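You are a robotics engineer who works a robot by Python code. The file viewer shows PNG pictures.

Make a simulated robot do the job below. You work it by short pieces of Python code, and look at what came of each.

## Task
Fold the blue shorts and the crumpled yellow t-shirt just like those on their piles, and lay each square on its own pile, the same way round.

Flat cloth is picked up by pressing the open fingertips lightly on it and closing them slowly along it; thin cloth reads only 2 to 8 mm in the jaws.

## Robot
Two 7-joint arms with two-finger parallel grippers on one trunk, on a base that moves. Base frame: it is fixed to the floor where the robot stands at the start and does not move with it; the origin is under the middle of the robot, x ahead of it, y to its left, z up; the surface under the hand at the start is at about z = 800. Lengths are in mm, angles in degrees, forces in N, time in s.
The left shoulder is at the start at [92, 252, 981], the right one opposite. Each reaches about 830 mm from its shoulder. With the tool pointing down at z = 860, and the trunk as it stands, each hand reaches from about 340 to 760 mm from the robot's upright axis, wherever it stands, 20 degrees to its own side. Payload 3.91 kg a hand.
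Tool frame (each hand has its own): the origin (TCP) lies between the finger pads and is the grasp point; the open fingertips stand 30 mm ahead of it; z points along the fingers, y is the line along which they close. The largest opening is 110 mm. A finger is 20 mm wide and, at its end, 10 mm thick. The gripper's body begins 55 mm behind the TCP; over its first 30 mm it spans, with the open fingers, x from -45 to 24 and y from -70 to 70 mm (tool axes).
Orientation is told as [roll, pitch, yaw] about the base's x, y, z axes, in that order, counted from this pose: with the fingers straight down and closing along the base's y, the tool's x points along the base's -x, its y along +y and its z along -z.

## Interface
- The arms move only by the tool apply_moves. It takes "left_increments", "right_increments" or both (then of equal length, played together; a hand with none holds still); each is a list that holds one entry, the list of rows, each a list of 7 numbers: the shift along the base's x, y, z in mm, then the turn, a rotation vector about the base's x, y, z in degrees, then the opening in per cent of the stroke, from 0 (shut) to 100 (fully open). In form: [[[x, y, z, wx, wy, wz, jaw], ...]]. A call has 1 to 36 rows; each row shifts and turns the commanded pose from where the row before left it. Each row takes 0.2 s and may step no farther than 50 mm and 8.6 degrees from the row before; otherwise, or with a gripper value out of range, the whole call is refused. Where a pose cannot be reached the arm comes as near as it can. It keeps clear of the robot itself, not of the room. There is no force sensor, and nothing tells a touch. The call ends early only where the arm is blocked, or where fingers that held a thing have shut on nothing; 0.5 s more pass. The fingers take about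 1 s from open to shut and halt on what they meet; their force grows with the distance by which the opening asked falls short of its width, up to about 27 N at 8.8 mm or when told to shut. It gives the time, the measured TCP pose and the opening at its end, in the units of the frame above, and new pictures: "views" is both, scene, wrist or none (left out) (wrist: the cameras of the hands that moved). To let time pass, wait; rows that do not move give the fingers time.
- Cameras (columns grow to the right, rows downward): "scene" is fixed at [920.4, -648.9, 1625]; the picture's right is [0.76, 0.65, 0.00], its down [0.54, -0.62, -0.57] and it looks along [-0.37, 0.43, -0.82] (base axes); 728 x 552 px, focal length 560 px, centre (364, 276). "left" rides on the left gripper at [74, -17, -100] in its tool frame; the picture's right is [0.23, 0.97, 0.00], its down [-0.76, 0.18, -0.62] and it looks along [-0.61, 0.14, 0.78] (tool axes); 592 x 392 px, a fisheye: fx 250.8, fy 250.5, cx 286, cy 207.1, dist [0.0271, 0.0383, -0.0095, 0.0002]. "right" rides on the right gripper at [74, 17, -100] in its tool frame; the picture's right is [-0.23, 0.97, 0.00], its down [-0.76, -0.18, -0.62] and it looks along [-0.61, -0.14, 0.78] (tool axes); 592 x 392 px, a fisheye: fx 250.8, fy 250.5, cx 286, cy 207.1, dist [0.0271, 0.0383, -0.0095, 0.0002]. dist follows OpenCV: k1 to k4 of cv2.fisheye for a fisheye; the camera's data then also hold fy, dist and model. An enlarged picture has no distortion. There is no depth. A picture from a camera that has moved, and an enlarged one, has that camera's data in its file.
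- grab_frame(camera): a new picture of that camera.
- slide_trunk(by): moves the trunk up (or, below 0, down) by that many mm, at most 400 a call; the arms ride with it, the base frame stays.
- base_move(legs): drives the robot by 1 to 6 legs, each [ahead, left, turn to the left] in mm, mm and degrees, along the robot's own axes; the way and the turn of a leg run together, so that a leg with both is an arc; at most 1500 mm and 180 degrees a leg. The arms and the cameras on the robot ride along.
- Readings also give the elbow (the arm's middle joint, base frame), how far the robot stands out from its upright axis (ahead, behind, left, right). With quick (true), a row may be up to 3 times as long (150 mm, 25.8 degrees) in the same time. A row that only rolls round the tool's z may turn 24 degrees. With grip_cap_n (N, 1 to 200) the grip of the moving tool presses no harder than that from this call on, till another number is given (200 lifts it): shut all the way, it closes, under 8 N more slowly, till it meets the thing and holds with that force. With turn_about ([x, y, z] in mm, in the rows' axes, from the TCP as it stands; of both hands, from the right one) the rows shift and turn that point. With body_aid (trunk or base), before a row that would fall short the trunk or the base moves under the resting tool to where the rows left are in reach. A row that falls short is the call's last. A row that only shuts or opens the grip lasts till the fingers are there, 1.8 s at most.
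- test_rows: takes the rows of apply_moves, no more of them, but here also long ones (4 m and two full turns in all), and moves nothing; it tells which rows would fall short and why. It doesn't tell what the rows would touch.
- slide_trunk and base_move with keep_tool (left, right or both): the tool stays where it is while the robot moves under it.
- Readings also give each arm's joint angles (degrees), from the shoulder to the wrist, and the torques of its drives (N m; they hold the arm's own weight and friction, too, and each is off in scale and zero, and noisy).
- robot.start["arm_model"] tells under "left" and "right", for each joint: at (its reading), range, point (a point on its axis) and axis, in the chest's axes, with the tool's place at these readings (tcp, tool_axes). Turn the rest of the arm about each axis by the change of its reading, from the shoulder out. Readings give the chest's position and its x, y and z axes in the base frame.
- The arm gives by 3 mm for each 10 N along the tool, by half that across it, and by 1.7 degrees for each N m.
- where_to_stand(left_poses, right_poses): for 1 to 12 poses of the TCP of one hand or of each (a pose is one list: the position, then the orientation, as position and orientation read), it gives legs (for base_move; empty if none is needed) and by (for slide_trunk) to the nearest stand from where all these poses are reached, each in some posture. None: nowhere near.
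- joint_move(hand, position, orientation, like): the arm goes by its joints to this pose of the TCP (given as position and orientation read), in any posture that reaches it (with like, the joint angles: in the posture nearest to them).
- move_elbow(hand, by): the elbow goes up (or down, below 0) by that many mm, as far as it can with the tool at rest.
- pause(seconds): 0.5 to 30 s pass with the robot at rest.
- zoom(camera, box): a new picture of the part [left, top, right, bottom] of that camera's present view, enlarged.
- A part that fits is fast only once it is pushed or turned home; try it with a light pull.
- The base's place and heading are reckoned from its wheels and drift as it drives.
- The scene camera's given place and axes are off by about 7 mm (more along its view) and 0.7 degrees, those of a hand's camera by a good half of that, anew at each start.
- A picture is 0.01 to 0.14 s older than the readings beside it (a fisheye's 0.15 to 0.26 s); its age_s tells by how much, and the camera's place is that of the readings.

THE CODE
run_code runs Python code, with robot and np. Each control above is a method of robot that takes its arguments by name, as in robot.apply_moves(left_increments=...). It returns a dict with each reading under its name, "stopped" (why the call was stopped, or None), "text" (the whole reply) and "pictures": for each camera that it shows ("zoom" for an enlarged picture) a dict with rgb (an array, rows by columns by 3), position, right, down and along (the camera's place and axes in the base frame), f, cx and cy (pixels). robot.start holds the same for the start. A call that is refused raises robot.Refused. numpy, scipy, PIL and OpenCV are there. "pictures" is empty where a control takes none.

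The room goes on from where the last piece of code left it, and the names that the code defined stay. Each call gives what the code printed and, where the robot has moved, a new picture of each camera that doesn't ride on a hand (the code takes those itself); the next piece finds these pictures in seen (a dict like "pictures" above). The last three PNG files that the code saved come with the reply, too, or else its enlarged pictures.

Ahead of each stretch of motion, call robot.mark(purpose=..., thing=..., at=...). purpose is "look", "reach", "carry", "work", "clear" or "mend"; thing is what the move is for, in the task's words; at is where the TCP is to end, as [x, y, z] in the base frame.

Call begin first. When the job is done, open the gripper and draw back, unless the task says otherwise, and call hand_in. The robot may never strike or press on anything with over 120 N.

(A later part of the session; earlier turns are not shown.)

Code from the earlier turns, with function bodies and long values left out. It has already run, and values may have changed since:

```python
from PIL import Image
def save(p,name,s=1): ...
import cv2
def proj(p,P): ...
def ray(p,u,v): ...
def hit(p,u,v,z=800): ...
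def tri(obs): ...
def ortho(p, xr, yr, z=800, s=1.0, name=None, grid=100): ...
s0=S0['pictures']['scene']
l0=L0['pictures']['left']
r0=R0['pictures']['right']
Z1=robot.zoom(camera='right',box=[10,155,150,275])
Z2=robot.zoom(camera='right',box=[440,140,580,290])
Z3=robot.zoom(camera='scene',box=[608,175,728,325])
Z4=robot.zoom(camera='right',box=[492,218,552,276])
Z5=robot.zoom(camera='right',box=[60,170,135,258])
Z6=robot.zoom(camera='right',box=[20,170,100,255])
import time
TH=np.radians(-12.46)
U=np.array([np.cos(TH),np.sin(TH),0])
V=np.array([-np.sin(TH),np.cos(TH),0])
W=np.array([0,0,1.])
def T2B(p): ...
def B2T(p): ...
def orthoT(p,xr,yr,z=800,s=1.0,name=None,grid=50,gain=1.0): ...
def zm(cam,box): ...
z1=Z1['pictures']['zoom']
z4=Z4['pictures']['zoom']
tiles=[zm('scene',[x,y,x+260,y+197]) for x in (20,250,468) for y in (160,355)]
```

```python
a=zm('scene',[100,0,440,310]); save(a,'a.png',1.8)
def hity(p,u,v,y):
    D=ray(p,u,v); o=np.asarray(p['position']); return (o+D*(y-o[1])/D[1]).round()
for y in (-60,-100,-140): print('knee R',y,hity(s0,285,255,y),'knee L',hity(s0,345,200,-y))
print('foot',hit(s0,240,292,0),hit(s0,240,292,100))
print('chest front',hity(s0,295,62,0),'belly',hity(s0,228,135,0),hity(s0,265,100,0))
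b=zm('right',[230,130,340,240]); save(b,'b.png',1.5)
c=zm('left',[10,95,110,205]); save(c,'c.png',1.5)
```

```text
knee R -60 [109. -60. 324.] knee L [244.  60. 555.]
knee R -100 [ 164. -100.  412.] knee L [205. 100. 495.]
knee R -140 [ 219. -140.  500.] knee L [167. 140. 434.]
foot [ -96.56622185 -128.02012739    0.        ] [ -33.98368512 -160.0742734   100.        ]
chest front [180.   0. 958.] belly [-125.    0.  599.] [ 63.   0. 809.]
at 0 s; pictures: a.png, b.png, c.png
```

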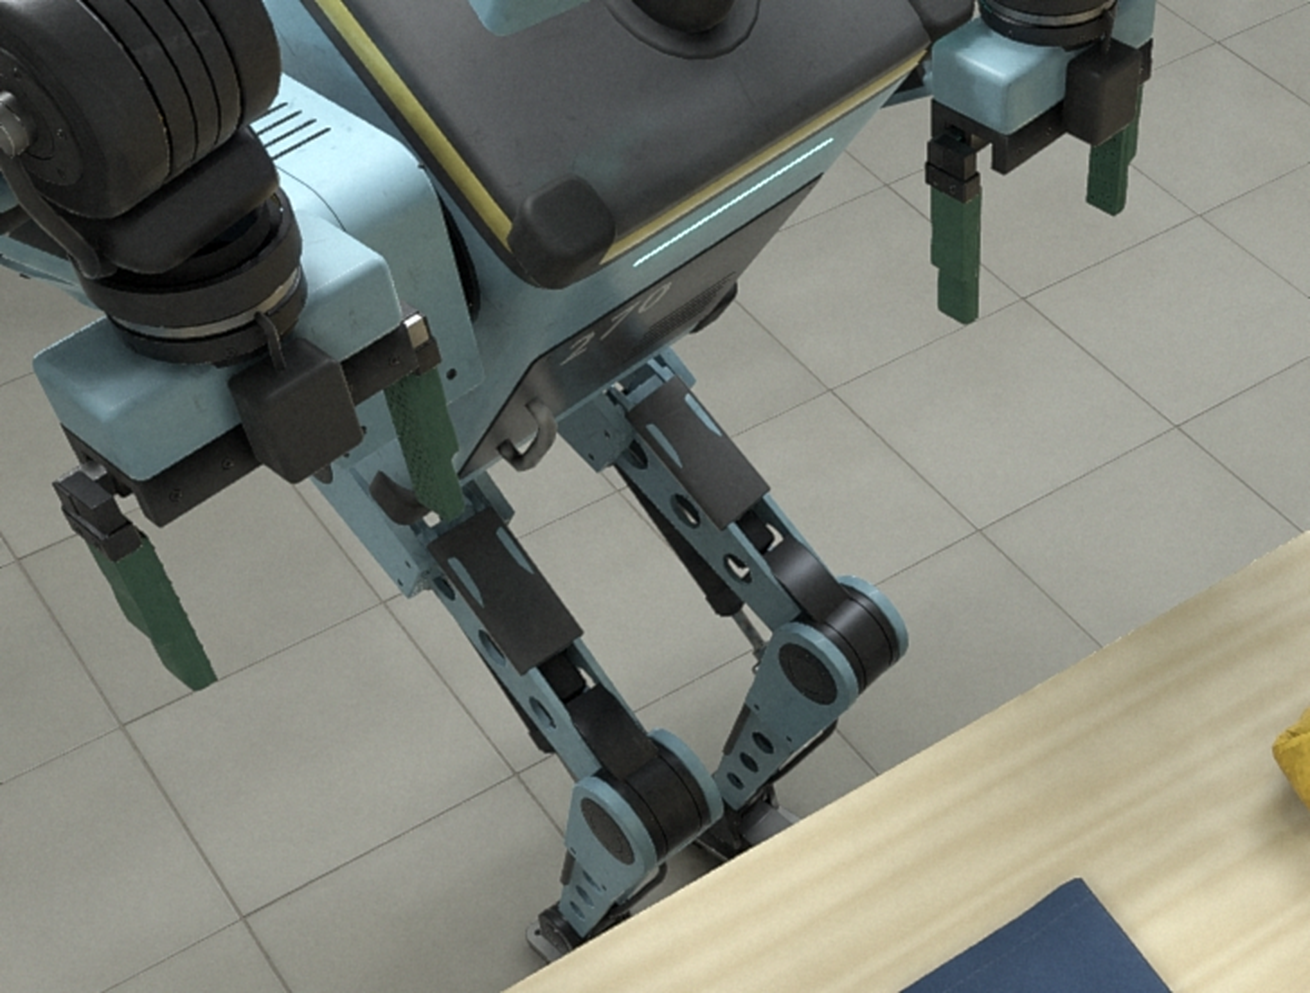

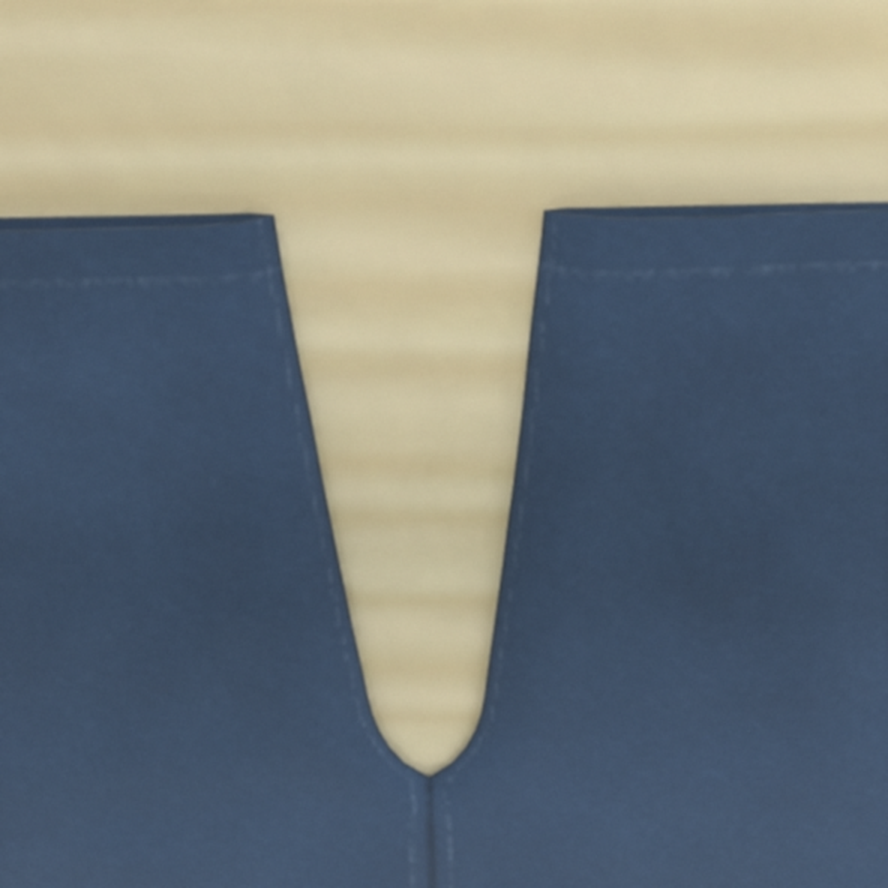

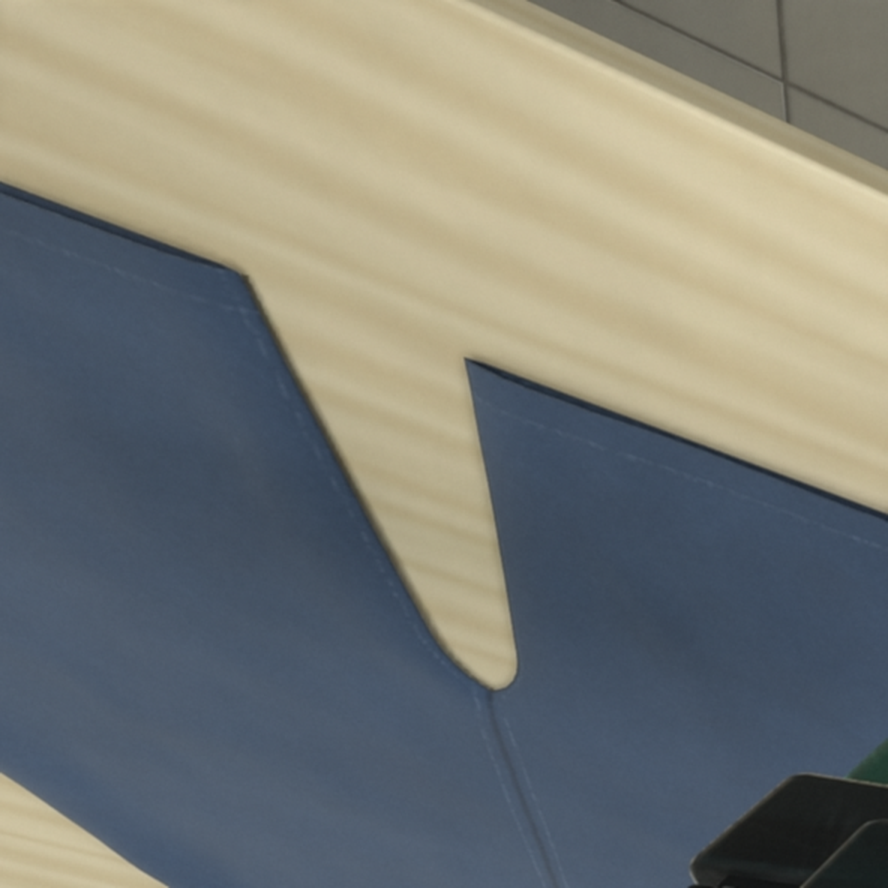

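```python
zr=b; zl=c
d=zm('scene',[200,340,340,480]); save(d,'a.png',1.5)
e=zm('scene',[340,0,430,110]); save(e,'b.png',1.5)
f=zm('scene',[80,110,220,225]); save(f,'c.png',1.5)
from scipy.spatial.transform import Rotation as Rot
from scipy.optimize import least_squares
AM=robot.start['arm_model']
def fk(h,q):
    m=AM[h]; R=np.eye(3); t=np.zeros(3); pts=[]
    for i in range(7):
        p=np.array(m['point'][i]); a=np.array(m['axis'][i]); a=a/np.linalg.norm(a)
        pts.append(R@p+t)
        Ri=Rot.from_rotvec(a*np.radians(q[i]-m['at'][i])).as_matrix()
        t=R@(p-Ri@p)+t; R=R@Ri
    return R@np.array(m['tcp'])+t, R@np.array(m['tool_axes']).T, np.array(pts)
C0=np.array(robot.start['chest position']); CA=np.array(robot.start['chest axes']).T
for h in('left','right'):
    p,R,pts=fk(h,robot.start[h+'_joint angles']); print(C0+CA@p,(CA@R).round(2),(pts@CA.T+C0).round())
```

```text
[ 429.64060022  -17.09814907 1074.08941237] [[-1.   -0.    0.01]
 [-0.    1.    0.  ]
 [-0.01  0.   -1.  ]] [[  92.  182.  981.]
 [  92.  252.  981.]
 [ 175.  266. 1034.]
 [ 371.  269. 1164.]
 [ 406.  182. 1206.]
 [ 429.  -17. 1264.]
 [ 429.  -17. 1209.]]
[ 410.96488431 -432.05459262 1138.26078126] [[-1.    0.    0.  ]
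 [ 0.    1.    0.01]
 [-0.    0.01 -1.  ]] [[  92. -182.  981.]
 [  92. -252.  981.]
 [  91. -318. 1056.]
 [ 118. -466. 1236.]
 [ 210. -470. 1281.]
 [ 410. -433. 1328.]
 [ 411. -433. 1273.]]
at 0 s; pictures: a.png, b.png, c.png
```

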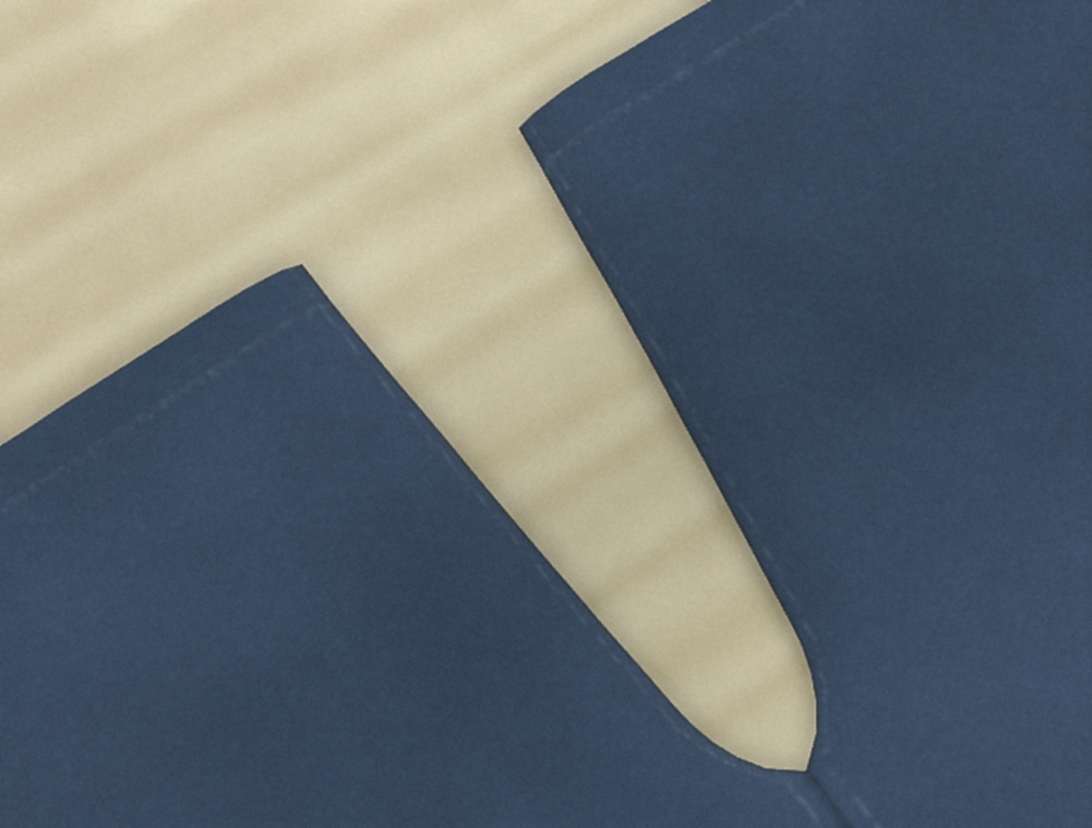

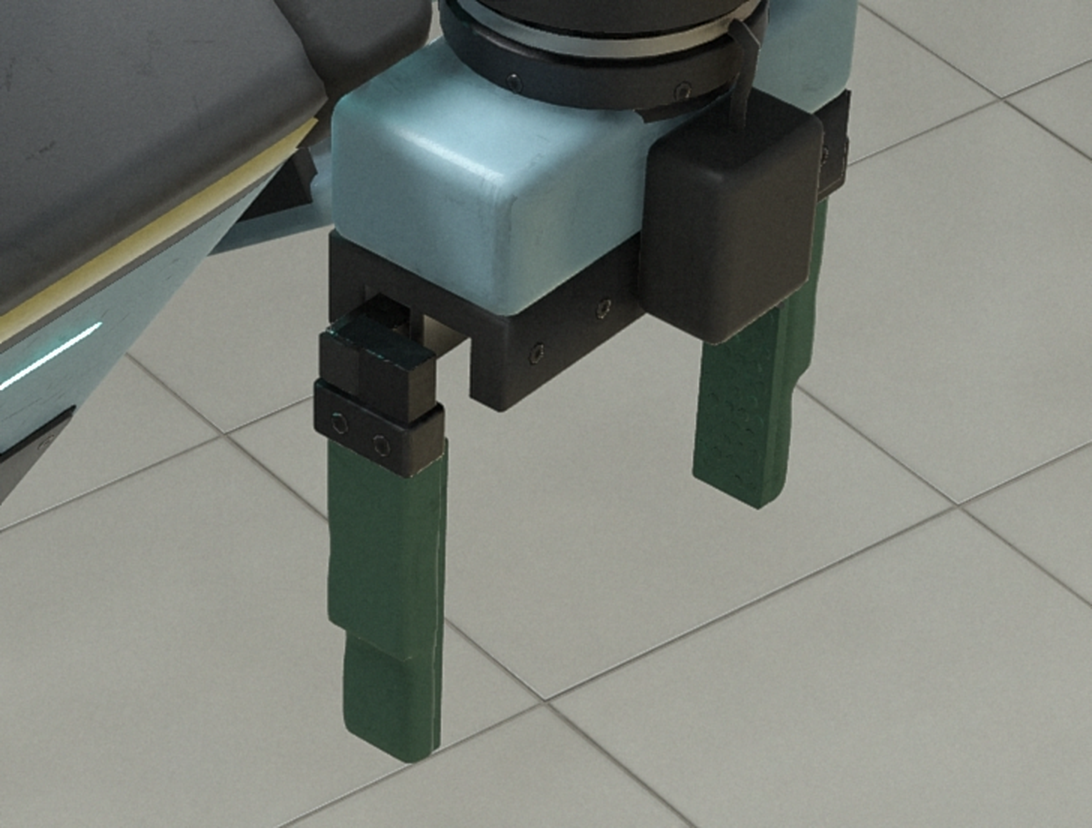

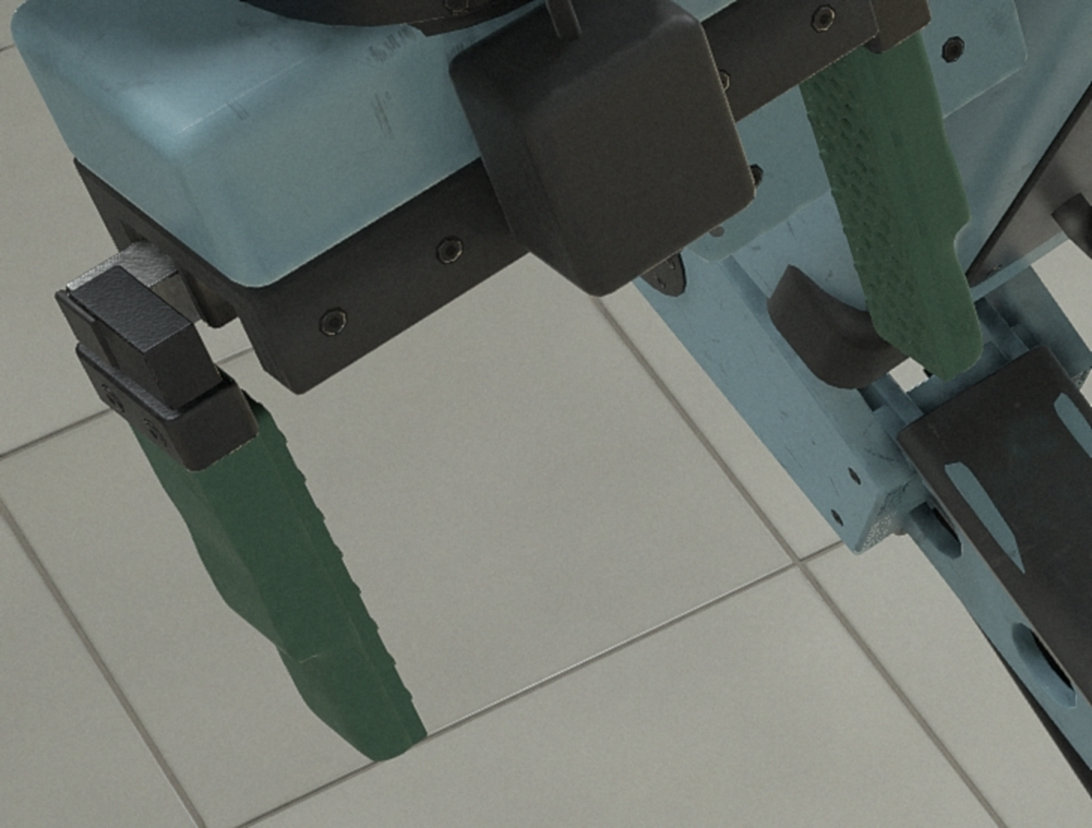

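```python
def px(u,v,s): return ((u+0.5)/s-0.5,(v+0.5)/s-0.5)
obs={'A':[(d,*px(302,265,1.5)),(zr,*px(274,215,1.5)),(zl,*px(247,276,1.5))],
'B':[(d,*px(520,127,1.5)),(zr,*px(545,211,1.5)),(zl,*px(466,358,1.5))],
'C':[(d,*px(807,771,1.5)),(zr,*px(430,776,1.5)),(zl,*px(494,690,1.5))]}
for k,o in obs.items(): print(k,tri(o),tri(o[1:]),[B2T(hit(*x,802)).round() for x in o])
R0t=np.diag([-1.,1,-1])
def ori2R(o): return Rot.from_euler('xyz',o,degrees=True).as_matrix()@R0t
def R2ori(R): return Rot.from_matrix(R@R0t.T).as_euler('xyz',degrees=True)
st=robot.start
def tip(st,h,x,sy,z=30):
    return np.array(st[h+'_position'])+ori2R(st[h+'_orientation'])@np.array([x,sy*st[h+'_gripper_width']/2,z])
for P,im,uv in ((tip(st,'left',10,1),e,(694,474)),(tip(st,'left',-10,1),e,(760,508)),(tip(st,'left',-10,-1),e,(440,746)),(tip(st,'right',-10,-1),f,(427,737)),(tip(st,'right',10,1),f,(877,335)),(tip(st,'right',-10,1),f,(943,380))):
    D=ray(im,*px(*uv,1.5)); o=im['position']; Q=o+D*((P-o)@D)
    print(P.round(1),(proj(im,P)*1.5).round(),uv,(P-Q).round(1))
```

```text
A (array([ 530. , -509.2,  811. ]), array([7.2, 9. , 4. ])) (array([ 528.9, -501.8,  816.5]), array([5.2, 5.2])) [array([ 621., -389.,  802.]), array([ 638., -377.,  802.]), array([ 629., -391.,  802.])]
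B (array([ 543.7, -444.9,  812.3]), array([6.3, 8.3, 4.1])) (array([ 542.4, -439.1,  817.2]), array([5.2, 5.2])) [array([ 621., -322.,  802.]), array([ 638., -310.,  802.]), array([ 629., -326.,  802.])]
C (array([ 719. , -517.2,  812.1]), array([6.3, 8.9, 3.7])) (array([ 710.8, -507.6,  821.6]), array([4., 4.])) [array([ 812., -355.,  802.]), array([ 827., -342.,  802.]), array([ 822., -362.,  802.])]
[ 420.1   38.3 1043.6] [698. 474.] (694, 474) [ 0.8  0.5 -0.1]
[ 440.1   38.3 1043.8] [767. 509.] (760, 508) [ 1.4  0.9 -0.1]
[ 440.3  -71.9 1043.8] [452. 746.] (440, 746) [ 2.1  1.7 -0.1]
[ 421.3 -486.4 1107.9] [478. 753.] (427, 737) [ 5.6  4.8 -4.1]
[ 401.3 -376.2 1108.6] [910. 349.] (877, 335) [ 4.4  3.1 -2.9]
[ 421.3 -376.2 1108.6] [981. 399.] (943, 380) [ 5.5  3.3 -3.7]
at 0 s; pictures: none, as the robot has not moved
```

```python
RT=Rot.from_euler('z',TH).as_matrix()   # table -> base
def Rz(a): return Rot.from_euler('z',a,degrees=True).as_matrix()
def Rx(a): return Rot.from_euler('x',a,degrees=True).as_matrix()
def Ry(a): return Rot.from_euler('y',a,degrees=True).as_matrix()
def TR(yaw=0,fwd=0,side=0):
    # tool rotation in table frame: lean forward (about closing axis), then side (fingers toward own +y), then yaw
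    return Rz(yaw)@Rx(side)@Ry(-fwd)@R0t
def tcp_from_tip(tipT,R): return np.asarray(tipT,float)-R[:,2]*30
state=dict(robot.start)
def curT(h,st=None):
    st=st or state
    return B2T(st[h+'_position']), RT.T@ori2R(st[h+'_orientation'])
def standT(st=None):
    st=st or state; x,y,hd=st['robot x, y, heading']; p=B2T([x,y,0]); return np.array([p[0],p[1],hd-np.degrees(TH)])
def virt(pose,stand):
    # pose in table frame for a robot at 'stand' -> the same robot-relative pose for the robot where it is now
    s=standT(); M=Rz(s[2]-stand[2]); p,R=pose
    return M@(np.asarray(p)-[stand[0],stand[1],0])+[s[0],s[1],0], M@R
def longrows(h,poses):
    p0,R0_=curT(h); rows=[]
    for p,R in poses:
        rows.append([*(RT@(p-p0)),*(RT@Rot.from_matrix(R@R0_.T).as_rotvec(degrees=True)),50]); p0,R0_=p,R
    return [[float(x) for x in r] for r in rows]
def vtest(stand,Lp=None,Rp=None,show=True):
    kw={}
    if Lp: kw['left_increments']=[longrows('left',[virt(x,stand) for x in Lp])]
    if Rp: kw['right_increments']=[longrows('right',[virt(x,stand) for x in Rp])]
    r=robot.test_rows(**kw)
    if show: print(r['text'])
    return r
def P(u,v,z,yaw=0,fwd=0,side=0):
    R=TR(yaw,fwd,side); return tcp_from_tip([u,v,z],R),R
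print(standT())
# option B start
r=vtest((320,-200,15),[P(660,-45,900),P(660,-45,805)],[P(1075,-155,900,0,40),P(1075,-155,805,0,40)]); print(r.keys())
r=vtest((290,-450,45),[P(660,-45,900),P(660,-45,805)],[P(1075,-155,900,0,40),P(1075,-155,805,0,40)])
r=vtest((290,-900,45),[P(660,-500,1000),P(660,-667,815,0,0,30)],[P(1075,-480,930,0,35,15),P(1075,-555,815,0,35,30)])
```

```text
[-1.88705916  0.19750376 12.16      ]
right hand would fall short: row 1, 2 (row 1: joint 2 at its end (1 is at the shoulder); short by 81.0 mm and 7.0 degrees; another posture of the arm reaches the last pose; with body_aid the robot looks for a place from which the rows are in reach)
dict_keys(['stopped', 'text', 'right hand would fall short', 'pictures'])
right hand would fall short: row 1, 2 (row 1: joint 2 at its end (1 is at the shoulder); short by 19.0 mm and 3.0 degrees; another posture of the arm reaches the last pose; with body_aid the robot looks for a place from which the rows are in reach)
left hand would fall short: row 2 (row 2: the arm would meet the robot's body; short by 51.0 mm and 6.0 degrees; the last pose is in reach with the trunk moved by 150.0 mm; with body_aid the robot looks for a place from which the rows are in reach)
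right hand would fall short: row 1, 2 (row 1: joint 2 at its end (1 is at the shoulder); short by 136.0 mm and 17.0 degrees; another posture of the arm reaches the last pose; with body_aid the robot looks for a place from which the rows are in reach)
at 0 s; pictures: scene
```

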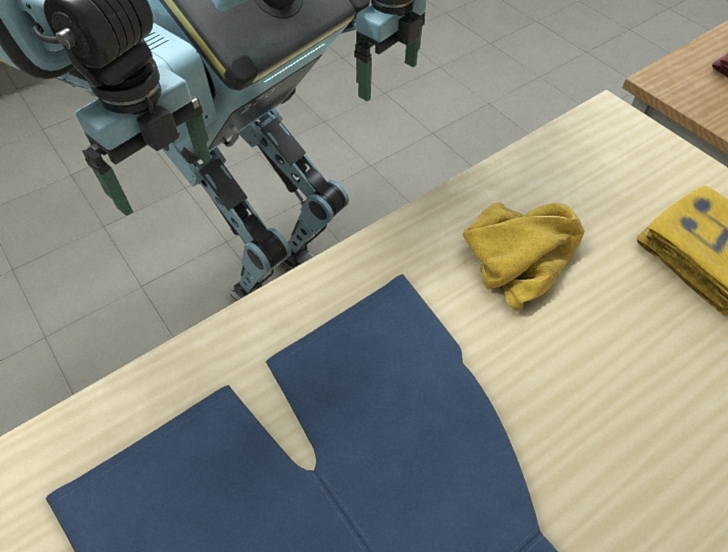

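```python
My=np.diag([1.,-1,1])
def mtest(stand,h,poses):
    # test a hand's path at a hypothetical stand, using the left arm (mirrored for the right)
    if h=='right':
        stand=(stand[0],-stand[1],-stand[2]); poses=[(My@p,My@R@My) for p,R in poses]
    r=vtest(stand,poses,None,show=False); t=r['text']
    if 'fall short' not in t or 'no row' in t.lower(): return 'ok'
    import re
    m=re.search(r'\(row \d+: (.*?); short by ([\d.]+)',t)
    return (m.group(1)[:22]+' '+m.group(2)+(' ALT' if 'another posture' in t else '')) if m else t
t0=time.time()
print(vtest((320,-200,15),[P(660,-45,900),P(660,-45,805)],show=False)['text'])
print('B end')
for psi in (20,35,50):
  for v0 in (-850,-950,-1050):
    s=(310,v0,psi); print(s,'| near',mtest(s,'left',[P(660,-560,980),P(660,-667,815,0,0,20)]),'| far',mtest(s,'right',[P(1070,-500,920,0,35,10),P(1070,-555,815,0,35,20)]))
print('A start')
for psi in (-20,-35,-50):
  for v0 in (50,150,250):
    s=(310,v0,psi); print(s,'| near',mtest(s,'right',[P(660,-45,900),P(660,-45,805),P(660,-120,1000)]),'| far',mtest(s,'left',[P(1070,-155,900,0,35),P(1070,-155,805,0,35),P(1070,-220,930,0,35)]))
print(time.time()-t0)
```

```text
every row is in reach
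B end
(310, -850, 20) | near ok | far the arm would meet the 152.0 ALT
(310, -950, 20) | near ok | far the arm would meet the 267.0
(310, -1050, 20) | near ok | far the arm would meet the 366.0
(310, -850, 35) | near ok | far ok
(310, -950, 35) | near ok | far the arm would meet the 132.0 ALT
(310, -1050, 35) | near ok | far the arm would meet the 258.0
(310, -850, 50) | near the arm would meet the 102.0 | far ok
(310, -950, 50) | near ok | far the arm is stretched 8.0 ALT
(310, -1050, 50) | near joint 7 at its end (1  7.0 ALT | far the arm is stretched 139.0
A start
(310, 50, -20) | near ok | far the arm would meet the 84.0
(310, 150, -20) | near ok | far the arm would meet the 130.0
(310, 250, -20) | near ok | far the arm would meet the 246.0
(310, 50, -35) | near ok | far ok
(310, 150, -35) | near ok | far the arm is stretched 74.0
(310, 250, -35) | near ok | far the arm would meet the 106.0
(310, 50, -50) | near the arm would meet the 92.0 | far ok
(310, 150, -50) | near the arm would meet the 59.0 ALT | far ok
(310, 250, -50) | near ok | far the arm is stretched 97.0
4.0767717361450195
at 0 s; pictures: scene
```

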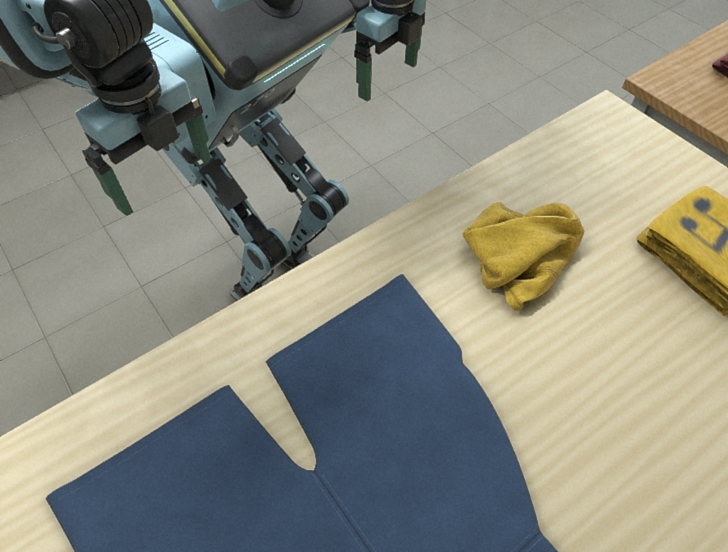

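```python
def sym(p,a1,a2,s):
    D1=ray(p,*px(*a1,s)); D2=ray(p,*px(*a2,s)); o=p['position']
    A=np.stack([D1,-My@D2],1); t=np.linalg.lstsq(A,My@o-o,rcond=None)[0]
    return (o+D1*t[0]).round(),(o+D2*t[1]).round()
print('top bumper',sym(a,(565,280),(945,35),1.8))
print('panel top',sym(a,(530,365),(822,177),1.8))
print('low bumper',sym(a,(405,510),(712,325),1.8))
print('knee',sym(a,(690,790),(875,635),1.8))
print('handle',hity(a,*px(540,455,1.8),0))
for s in ((310,-465,-16),(310,-520,-14),(330,-465,-16),(310,-565,-12)):
    print(s,'| near',mtest(s,'right',[P(660,-560,1020),P(660,-667,815,0,0,30)]),'| far',mtest(s,'left',[P(1075,-490,945,0,35,0),P(1075,-555,815,0,35,25)]),
     '| cross',mtest(s,'left',[P(840,-385,900,-90),P(840,-385,810,-90)]),mtest(s,'right',[P(840,-615,900,90),P(840,-615,810,90)]),mtest(s,'left',[P(840,-385,900,90),P(840,-385,810,90)]))
for s in ((310,50,-35),(310,80,-38),(300,50,-38),(300,20,-33),(290,50,-38)):
    print(s,'| near',mtest(s,'right',[P(660,-45,900),P(660,-45,805),P(660,-166,1020)]),'| far',mtest(s,'left',[P(1080,-160,900,0,35),P(1080,-160,805,0,35),P(1080,-231,945,0,35)]))
```

```text
top bumper (array([ 214., -159., 1005.]), array([ 213.,  159., 1006.]))
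panel top (array([ 120., -133.,  882.]), array([121., 133., 880.]))
low bumper (array([ -58., -158.,  666.]), array([-47., 158., 656.]))
knee (array([ 169., -112.,  467.]), array([169., 112., 467.]))
handle [-105.    0.  586.]
(310, -465, -16) | near ok | far ok | cross joint 6, 7 at its end  38.0 ALT joint 6, 7 at its end  63.0 ALT ok
(310, -520, -14) | near the arm would meet the 19.0 ALT | far ok | cross joint 6, 7 at its end  55.0 ALT joint 6, 7 at its end  56.0 ALT ok
(330, -465, -16) | near the arm would meet the 32.0 ALT | far ok | cross joint 6, 7 at its end  28.0 ALT joint 6, 7 at its end  55.0 ALT ok
(310, -565, -12) | near the arm would meet the 26.0 ALT | far ok | cross joint 6, 7 at its end  71.0 ALT joint 6, 7 at its end  52.0 ALT ok
(310, 50, -35) | near ok | far ok
(310, 80, -38) | near ok | far ok
(300, 50, -38) | near the arm would meet the 83.0 ALT | far ok
(300, 20, -33) | near the arm would meet the 80.0 ALT | far ok
(290, 50, -38) | near the arm would meet the 22.0 ALT | far ok
at 0 s; pictures: scene
```

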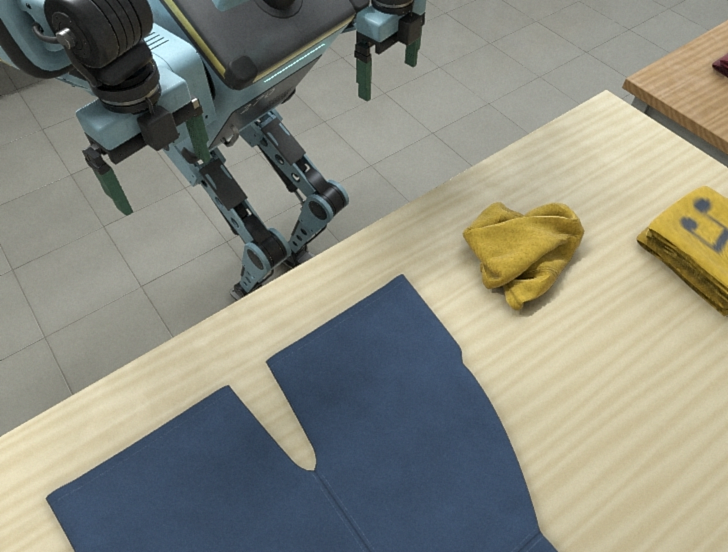

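```python
def upd(r):
    global state
    state=dict(state); state.update({k:v for k,v in r.items() if k not in('pictures',)})
    return r
def leg_to(stand,twist=True):
    s=standT(); dd=Rz(-s[2])@np.array([stand[0]-s[0],stand[1]-s[1],0]); th=stand[2]-s[2]
    if twist and abs(th)>1e-3:
        h=np.radians(th/2); dd=Rz(-th/2)@dd*h/np.sin(h)
    return [float(dd[0]),float(dd[1]),float(th)]
def show(r=None):
    st=state
    print('t',st['time_s'],'stopped',(r or st).get('stopped'),'stand',standT().round(1),'chest',st['chest position'])
    for h in('left','right'):
        p,R=curT(h); print(h,'tip',(p+R[:,2]*30).round(1),'ori',R2ori(R).round(1),'w',st[h+'_gripper_width'],'q',st[h+'_joint angles'])
leg=leg_to((310,55,-35)); print(leg)
robot.mark(purpose='reach',thing='blue shorts',at=[float(x) for x in T2B([652,-205,1074])])
r=upd(robot.base_move(legs=[leg])); print(r['text']); show(r)
def cam(c): return robot.grab_frame(camera=c)['pictures'][c]
l1=cam('left'); r1=cam('right'); s1=cam('scene')
orthoT(l1,(450,1300),(-1200,400),s=0.9,name='a.png',grid=100); orthoT(r1,(450,1300),(-1400,200),s=0.9,name='b.png',grid=100)
```

```text
[303.3525132374661, 118.79618563881098, -47.16]
time_s: 2.6
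left_position: [595.3, -333.3, 1074.1]
left_orientation: [0.1, -0.4, -46.7]
left_gripper_width: 110.2
left_joint angles: [159.0, 8.0, -79.7, 84.1, -58.8, 106.1, -96.4]
left_joint torques: [14.67, 3.77, 7.43, -3.22, 0.05, -0.09, 0.07]
left_elbow: [764.1, -95.1, 1163.9]
right_position: [279.8, -603.8, 1138.5]
right_orientation: [0.4, -0.2, -46.8]
right_gripper_width: 110.2
right_joint angles: [37.4, 138.5, 15.9, 87.3, 139.7, -102.9, 10.4]
right_joint torques: [5.0, 14.59, 5.21, -5.25, 0.05, 0.01, 0.03]
right_elbow: [54.1, -414.1, 1235.9]
trunk travel left (down, up): [-240.0, 274.0]
robot x, y, heading: [315.6, -12.2, -46.9]
stands out: [480.0, 320.0, 340.0, 540.0]
chest position: [364.9, -63.7, 993.2]
chest axes: [[0.549, -0.5841, -0.5979], [0.7287, 0.6848, 0.0002], [0.4093, -0.4358, 0.8016]]
t 2.6 stopped None stand [310.8  56.2 -34.4] chest [364.9, -63.7, 993.2]
left tip [ 653.4 -197.1 1044.1] ori [  0.1  -0.4 -34.2] w 110.2 q [159.0, 8.0, -79.7, 84.1, -58.8, 106.1, -96.4]
right tip [ 403.7 -529.1 1108.5] ori [  0.4  -0.2 -34.3] w 110.2 q [37.4, 138.5, 15.9, 87.3, 139.7, -102.9, 10.4]
at 3 s; pictures: scene, a.png, b.png
```

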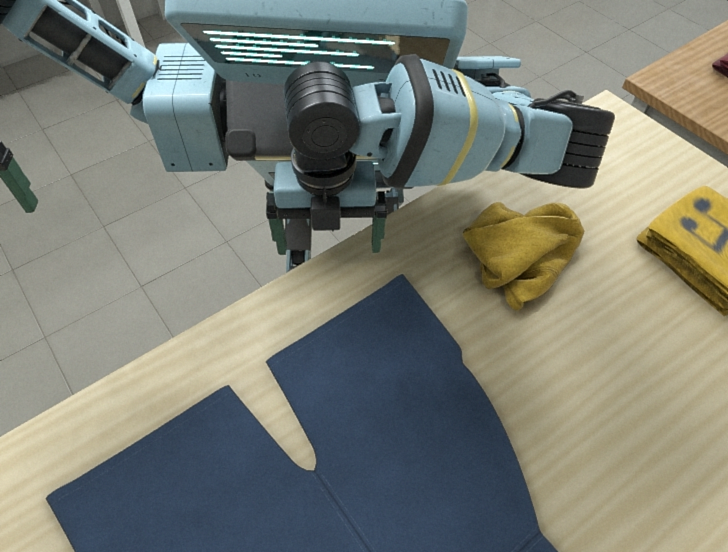

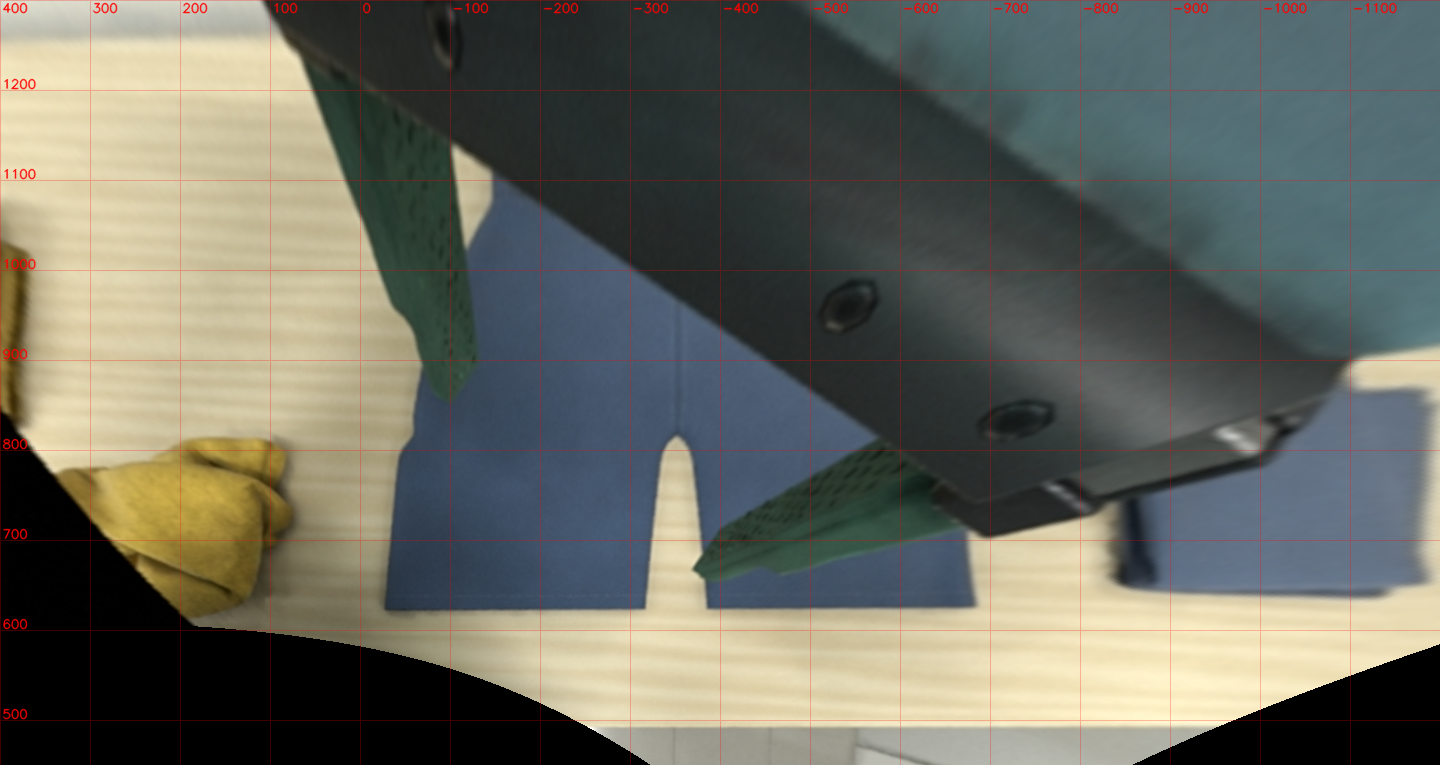

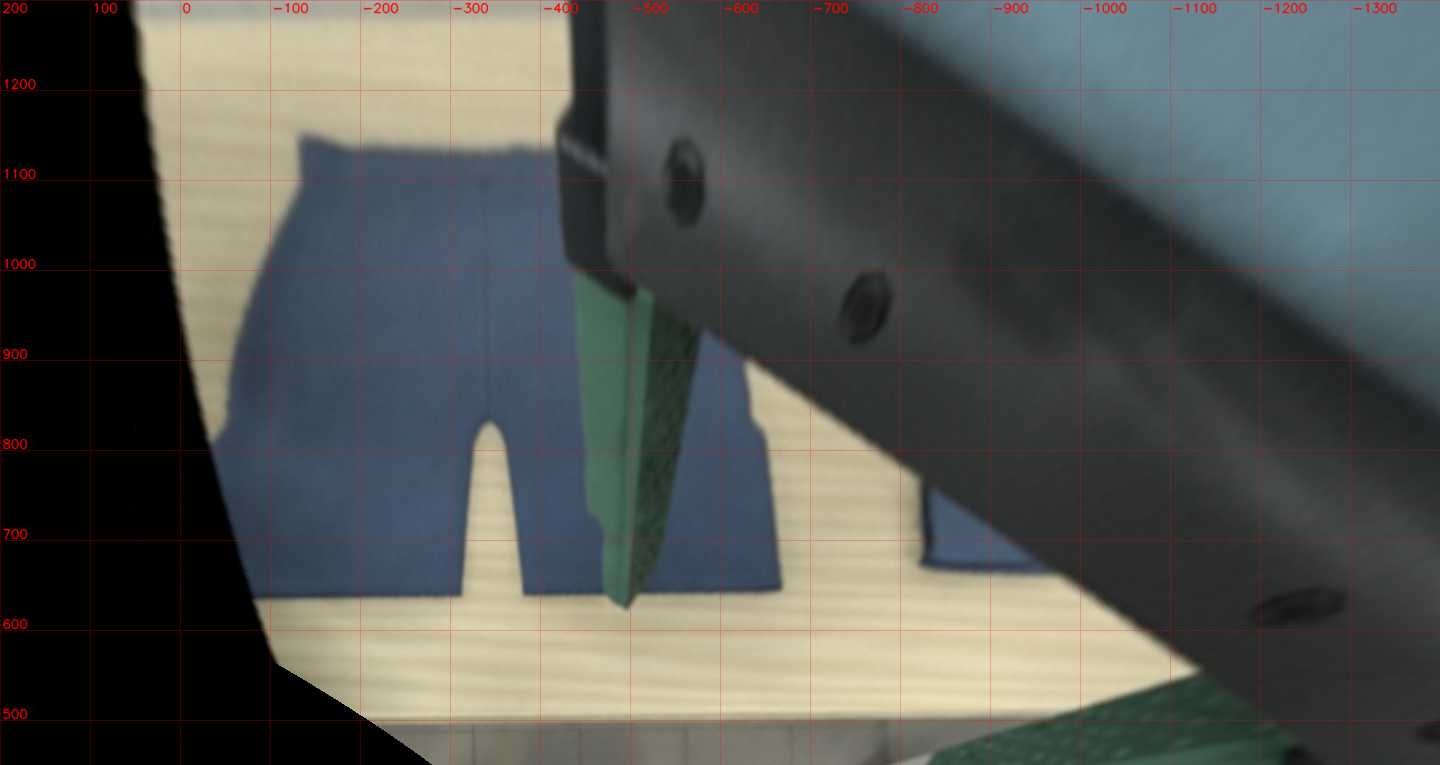

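```python
def zoomT(c,full,ptsT,pad=12):
    uv=proj(full,T2B(np.array(ptsT,float))); h,w=full['rgb'].shape[:2]
    b=[max(0,uv[:,0].min()-pad),max(0,uv[:,1].min()-pad),min(w,uv[:,0].max()+pad),min(h,uv[:,1].max()+pad)]
    return zm(c,b)
def box3(u0,u1,v0,v1,z=805): return [(u,v,z) for u in(u0,u1) for v in (v0,v1)]
def blue_corner(p,guess,dirs,z=803,rad=60):
    s=2; xr=(guess[0]-rad-20,guess[0]+rad+20); yr=(guess[1]-rad-20,guess[1]+rad+20)
    im=orthoT(p,xr,yr,z=z,s=s,grid=0).astype(float); g=im[...,0]
    valid=im.sum(-1)>0
    isb=(im[...,2]-im[...,0]>20)&(im[...,2]>im[...,1]+8); ist=(im[...,0]>150)
    if isb.sum()<200 or ist.sum()<200: return None
    thr=(np.median(g[isb])+np.median(g[ist]))/2
    m=((g<thr)&valid).astype(np.uint8); cs,_=cv2.findContours(m,cv2.RETR_LIST,cv2.CHAIN_APPROX_NONE)
    pts=np.concatenate([c[:,0,:] for c in cs]).astype(float); pts=np.stack([xr[1]-pts[:,1]/s,yr[1]-pts[:,0]/s],1)
    c=np.array(guess[:2],float)
    for tol in(16,6,3):
        A=[];b=[]
        for dv in dirs:
            dv=np.array(dv,float); dv/=np.linalg.norm(dv); n=np.array([-dv[1],dv[0]]); t=(pts-c)@dv; o=(pts-c)@n
            k=(t>(20 if tol>10 else 6))&(t<rad-10)&(abs(o)<tol)
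            if k.sum()<20: return None
            A.append(n); b.append(n@c+np.median(o[k]))
        c=np.linalg.solve(A,b)
    return c
CO={'HL':((625,-32),[(0,-1),(1,-.09)]),'B':((625,-319),[(0,1),(1,-.1)]),'A':((625,-385),[(0,-1),(1,.1)]),'HR':((627,-675),[(0,1),(1,.09)])}
views={'s':('scene',0,[s0]+tiles),'r0':('right',0,[r0,zr]),'l0':('left',0,[l0,zl])}
for nm,c,full in(('l1','left',l1),('r1','right',r1)):
    zs=[]
    for k,(g,_) in CO.items():
        try: zs.append(zoomT(c,full,box3(g[0]-70,g[0]+90,g[1]-90,g[1]+90),4))
        except Exception as ex: print(ex)
    views[nm]=(c,1,[full]+zs)
OBS=[]
for nm,(c,k,ps) in views.items():
    for key,(g,dirs) in CO.items():
        if (nm,key) in(('l0','HL'),('l0','HR'),('r1','HL')): continue
        g2=np.array(g,float)+({'r0':(12,8),'r1':(14,8)}.get(nm,(0,0)))
        cc=blue_corner(ps if nm!='s' else s0,g2,dirs)
        print(nm,key,None if cc is None else cc.round(1))
        if cc is not None: OBS.append((nm,key,T2B([cc[0],cc[1],803])))
zw=zoomT('right',r1,box3(980,1180,-420,-100)); orthoT(zw,(950,1200),(-450,-50),s=3,name='a.png',gain=1.3,z=803)
zc1=zoomT('left',l1,box3(760,860,-400,-300)); zc2=zoomT('right',r1,box3(780,880,-400,-300))
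Image.fromarray(np.hstack([orthoT(x,(760,880),(-410,-290),s=4,z=803,grid=10) for x in (zc1,zc2)])).save('b.png')
zw2=zoomT('left',l1,box3(1000,1140,-220,-100)); orthoT(zw2,(980,1160),(-260,-60),s=4,name='c.png',gain=1.3,z=803,grid=20)
```

```text
s HL [618.  -36.3]
s B [ 618.5 -322. ]
s A [ 618.  -390.6]
s HR [ 616.2 -678.5]
r0 HL [635.  -23.5]
r0 B [ 636.5 -309.6]
r0 A [ 637.  -377.1]
r0 HR [ 636.  -662.2]
l0 B [ 627.5 -325.3]
l0 A [ 627.  -391.2]
l1 HL [620.5 -24.7]
l1 B [ 623.5 -315. ]
l1 A [ 624.  -382.8]
l1 HR [ 625.5 -679.6]
r1 B [ 636.  -313.8]
r1 A [ 637.5 -381. ]
r1 HR [ 641.  -668.6]
at 3 s; pictures: a.png, b.png, c.png
```

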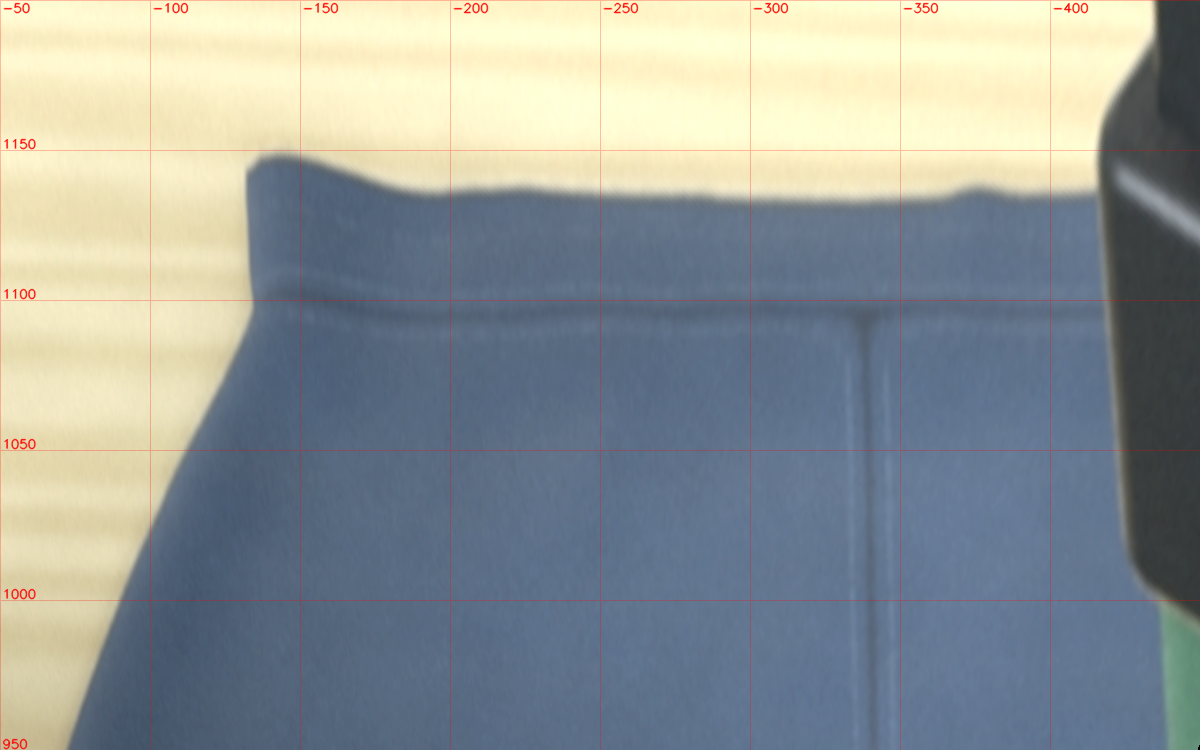

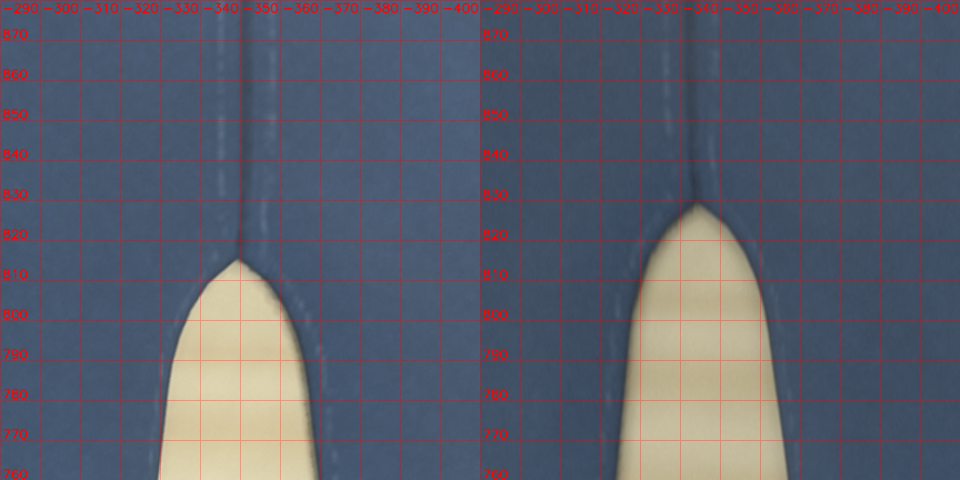

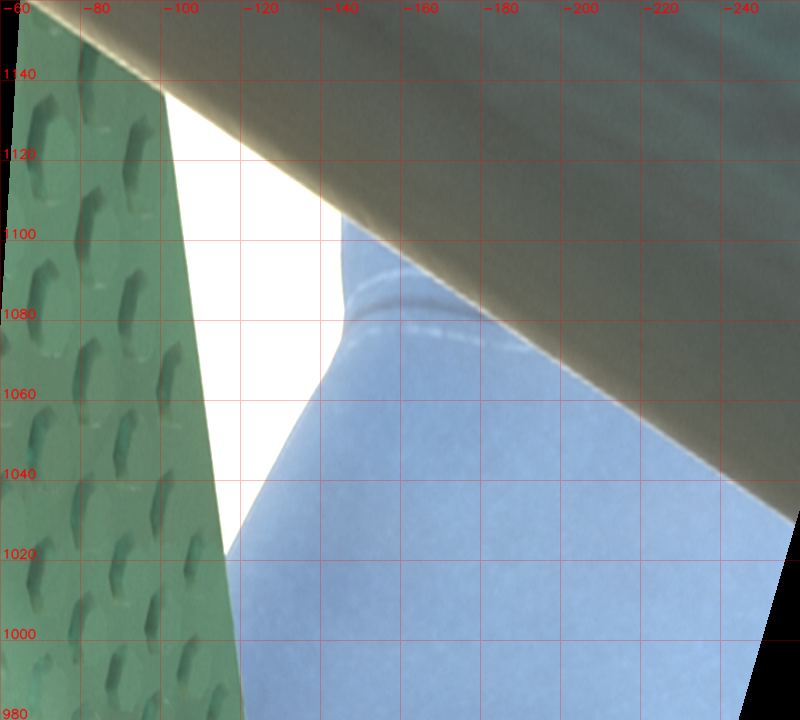

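```python
OBS+= [('l1','C',T2B([815,-349.5,803])),('r1','C',T2B([829,-344.5,803])),('s','C',hit(*obs['C'][0],803)),('r0','C',hit(*obs['C'][1],803)),('l0','C',hit(*obs['C'][2],803)),
       ('l1','WN',T2B([1077,-146,803])),('r1','WN',T2B([1096,-134,803])),('s','WN',hit(s0,*px(1080,1062,2),803))]
FING=[(tip(robot.start,'left',10,1),e,(694,474),0),(tip(robot.start,'left',-10,1),e,(760,508),0),(tip(robot.start,'left',-10,-1),e,(440,746),0),(tip(robot.start,'right',-10,-1),f,(427,737),0),(tip(robot.start,'right',10,1),f,(877,335),0),(tip(robot.start,'right',-10,1),f,(943,380),0)]
FOBS=[(P_,ray(im,*px(*uv,1.5)),k) for P_,im,uv,k in FING]
STANDS={0:np.array([0,0.]),1:np.array(state['robot x, y, heading'][:2])}
def camR(p): return np.stack([p['right'],p['down'],p['along']],1)
def bundle(verbose=True):
    keys=sorted({o[1] for o in OBS}); vn=[v for v in views if views[v][0]!='scene']; sk=[k for k in STANDS if k>0]
    def unpack(x):
        i=0; cams={}
        for c in('scene','left','right'): cams[c]=x[i:i+6]; i+=6
        od={0:np.zeros(3)}
        for k in sk: od[k]=x[i:i+3]; i+=3
        vv={}
        for v in vn: vv[v]=x[i:i+6]; i+=6
        zt=x[i]; i+=1; pts={}
        for k in keys: pts[k]=x[i:i+2]; i+=2
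        return cams,od,vv,zt,pts
    def odo(k,od,P):
        c=np.array([*STANDS[k],0]); return Rz(od[k][2])@(P-c)+c+[od[k][0],od[k][1],0]
    def res(x):
        cams,od,vv,zt,pts=unpack(x); r=[]
        r+=list(cams['scene']/[4,4,7,.45,.45,.45])
        for c in('left','right'): r+=list(cams[c]/[2.5,2.5,4,.3,.3,.3])
        prev=0
        for k in sk: r+=list((od[k]-od[prev])/[8,8,.7]); prev=k
        for v in vn: r+=list(vv[v]/[2,2,2,.2,.2,.2])
        r.append((zt-800)/5)
        for nm,key,Q in OBS:
            c,k,ps=views[nm]; p=ps[0]; Rc=camR(p); o=np.array(p['position']); dc=Rc.T@(Q-o)
            o=o+Rc@cams[c][:3]; D=Rc@Rot.from_rotvec(cams[c][3:],degrees=True).apply(dc)
            if c!='scene':
                o=odo(k,od,o+vv[nm][:3]); D=Rz(od[k][2])@Rot.from_rotvec(vv[nm][3:],degrees=True).apply(D)
            H=o+D*(zt+2-o[2])/D[2]; r+=list((H[:2]-pts[key])/1.5)
        for P_,D,k in FOBS:
            Rc=camR(s0); o=s0['position']+Rc@cams['scene'][:3]; D=Rc@Rot.from_rotvec(cams['scene'][3:],degrees=True).apply(Rc.T@D)
            r+=list(np.cross(D,odo(k,od,P_)-o)/4)
        return np.array(r)
    x0=np.concatenate([np.zeros(18+3*len(sk)+6*len(vn)),[800]]+[[o for o in OBS if o[1]==k][0][2][:2] for k in keys])
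    sol=least_squares(res,x0); cams,od,vv,zt,pts=unpack(sol.x)
    cov=np.linalg.inv(sol.jac.T@sol.jac); iz=18+3*len(sk)+6*len(vn)
    if verbose:
        print('cost',sol.cost,'zt',zt,'+-',cov[iz,iz]**.5)
        for c in cams: print(c,cams[c].round(2))
        print({k:v.round(1) for k,v in od.items()}); print({k:v.round(1) for k,v in vv.items()})
        print({k:B2T([*v,0])[:2].round(1) for k,v in pts.items()})
    return cams,od,vv,zt,pts
CAL,OD,VV,ZT,PTS=bundle()
```

```text
cost 17.94308037621933 zt 804.3356352237771 +- 2.8474263339849455
scene [ 0.69  0.03  3.43  0.01  0.38 -0.48]
left [-1.12 -0.05  4.37  0.23  0.23 -0.17]
right [-0.22 -1.74 -4.81  0.38 -0.49 -0.28]
{0: array([0., 0., 0.]), 1: array([ 2.9, -2. , -0.2])}
{'r0': array([-1.4, -0.4,  0.2, -0. ,  0.1,  0. ]), 'l0': array([ 0.4,  0. ,  0.2, -0. ,  0. ,  0.1]), 'l1': array([-0.1, -0.7, -1.1,  0.1,  0. ,  0. ]), 'r1': array([ 0.3,  0.6,  0. , -0. ,  0.2, -0.1])}
{'A': array([ 626.3, -382.3]), 'B': array([ 625.8, -315.9]), 'C': array([ 814.1, -348.4]), 'HL': array([623.1, -31.9]), 'HR': array([ 627.6, -668.5]), 'WN': array([1066.5, -148.1])}
at 3 s; pictures: none, as the robot has not moved
```

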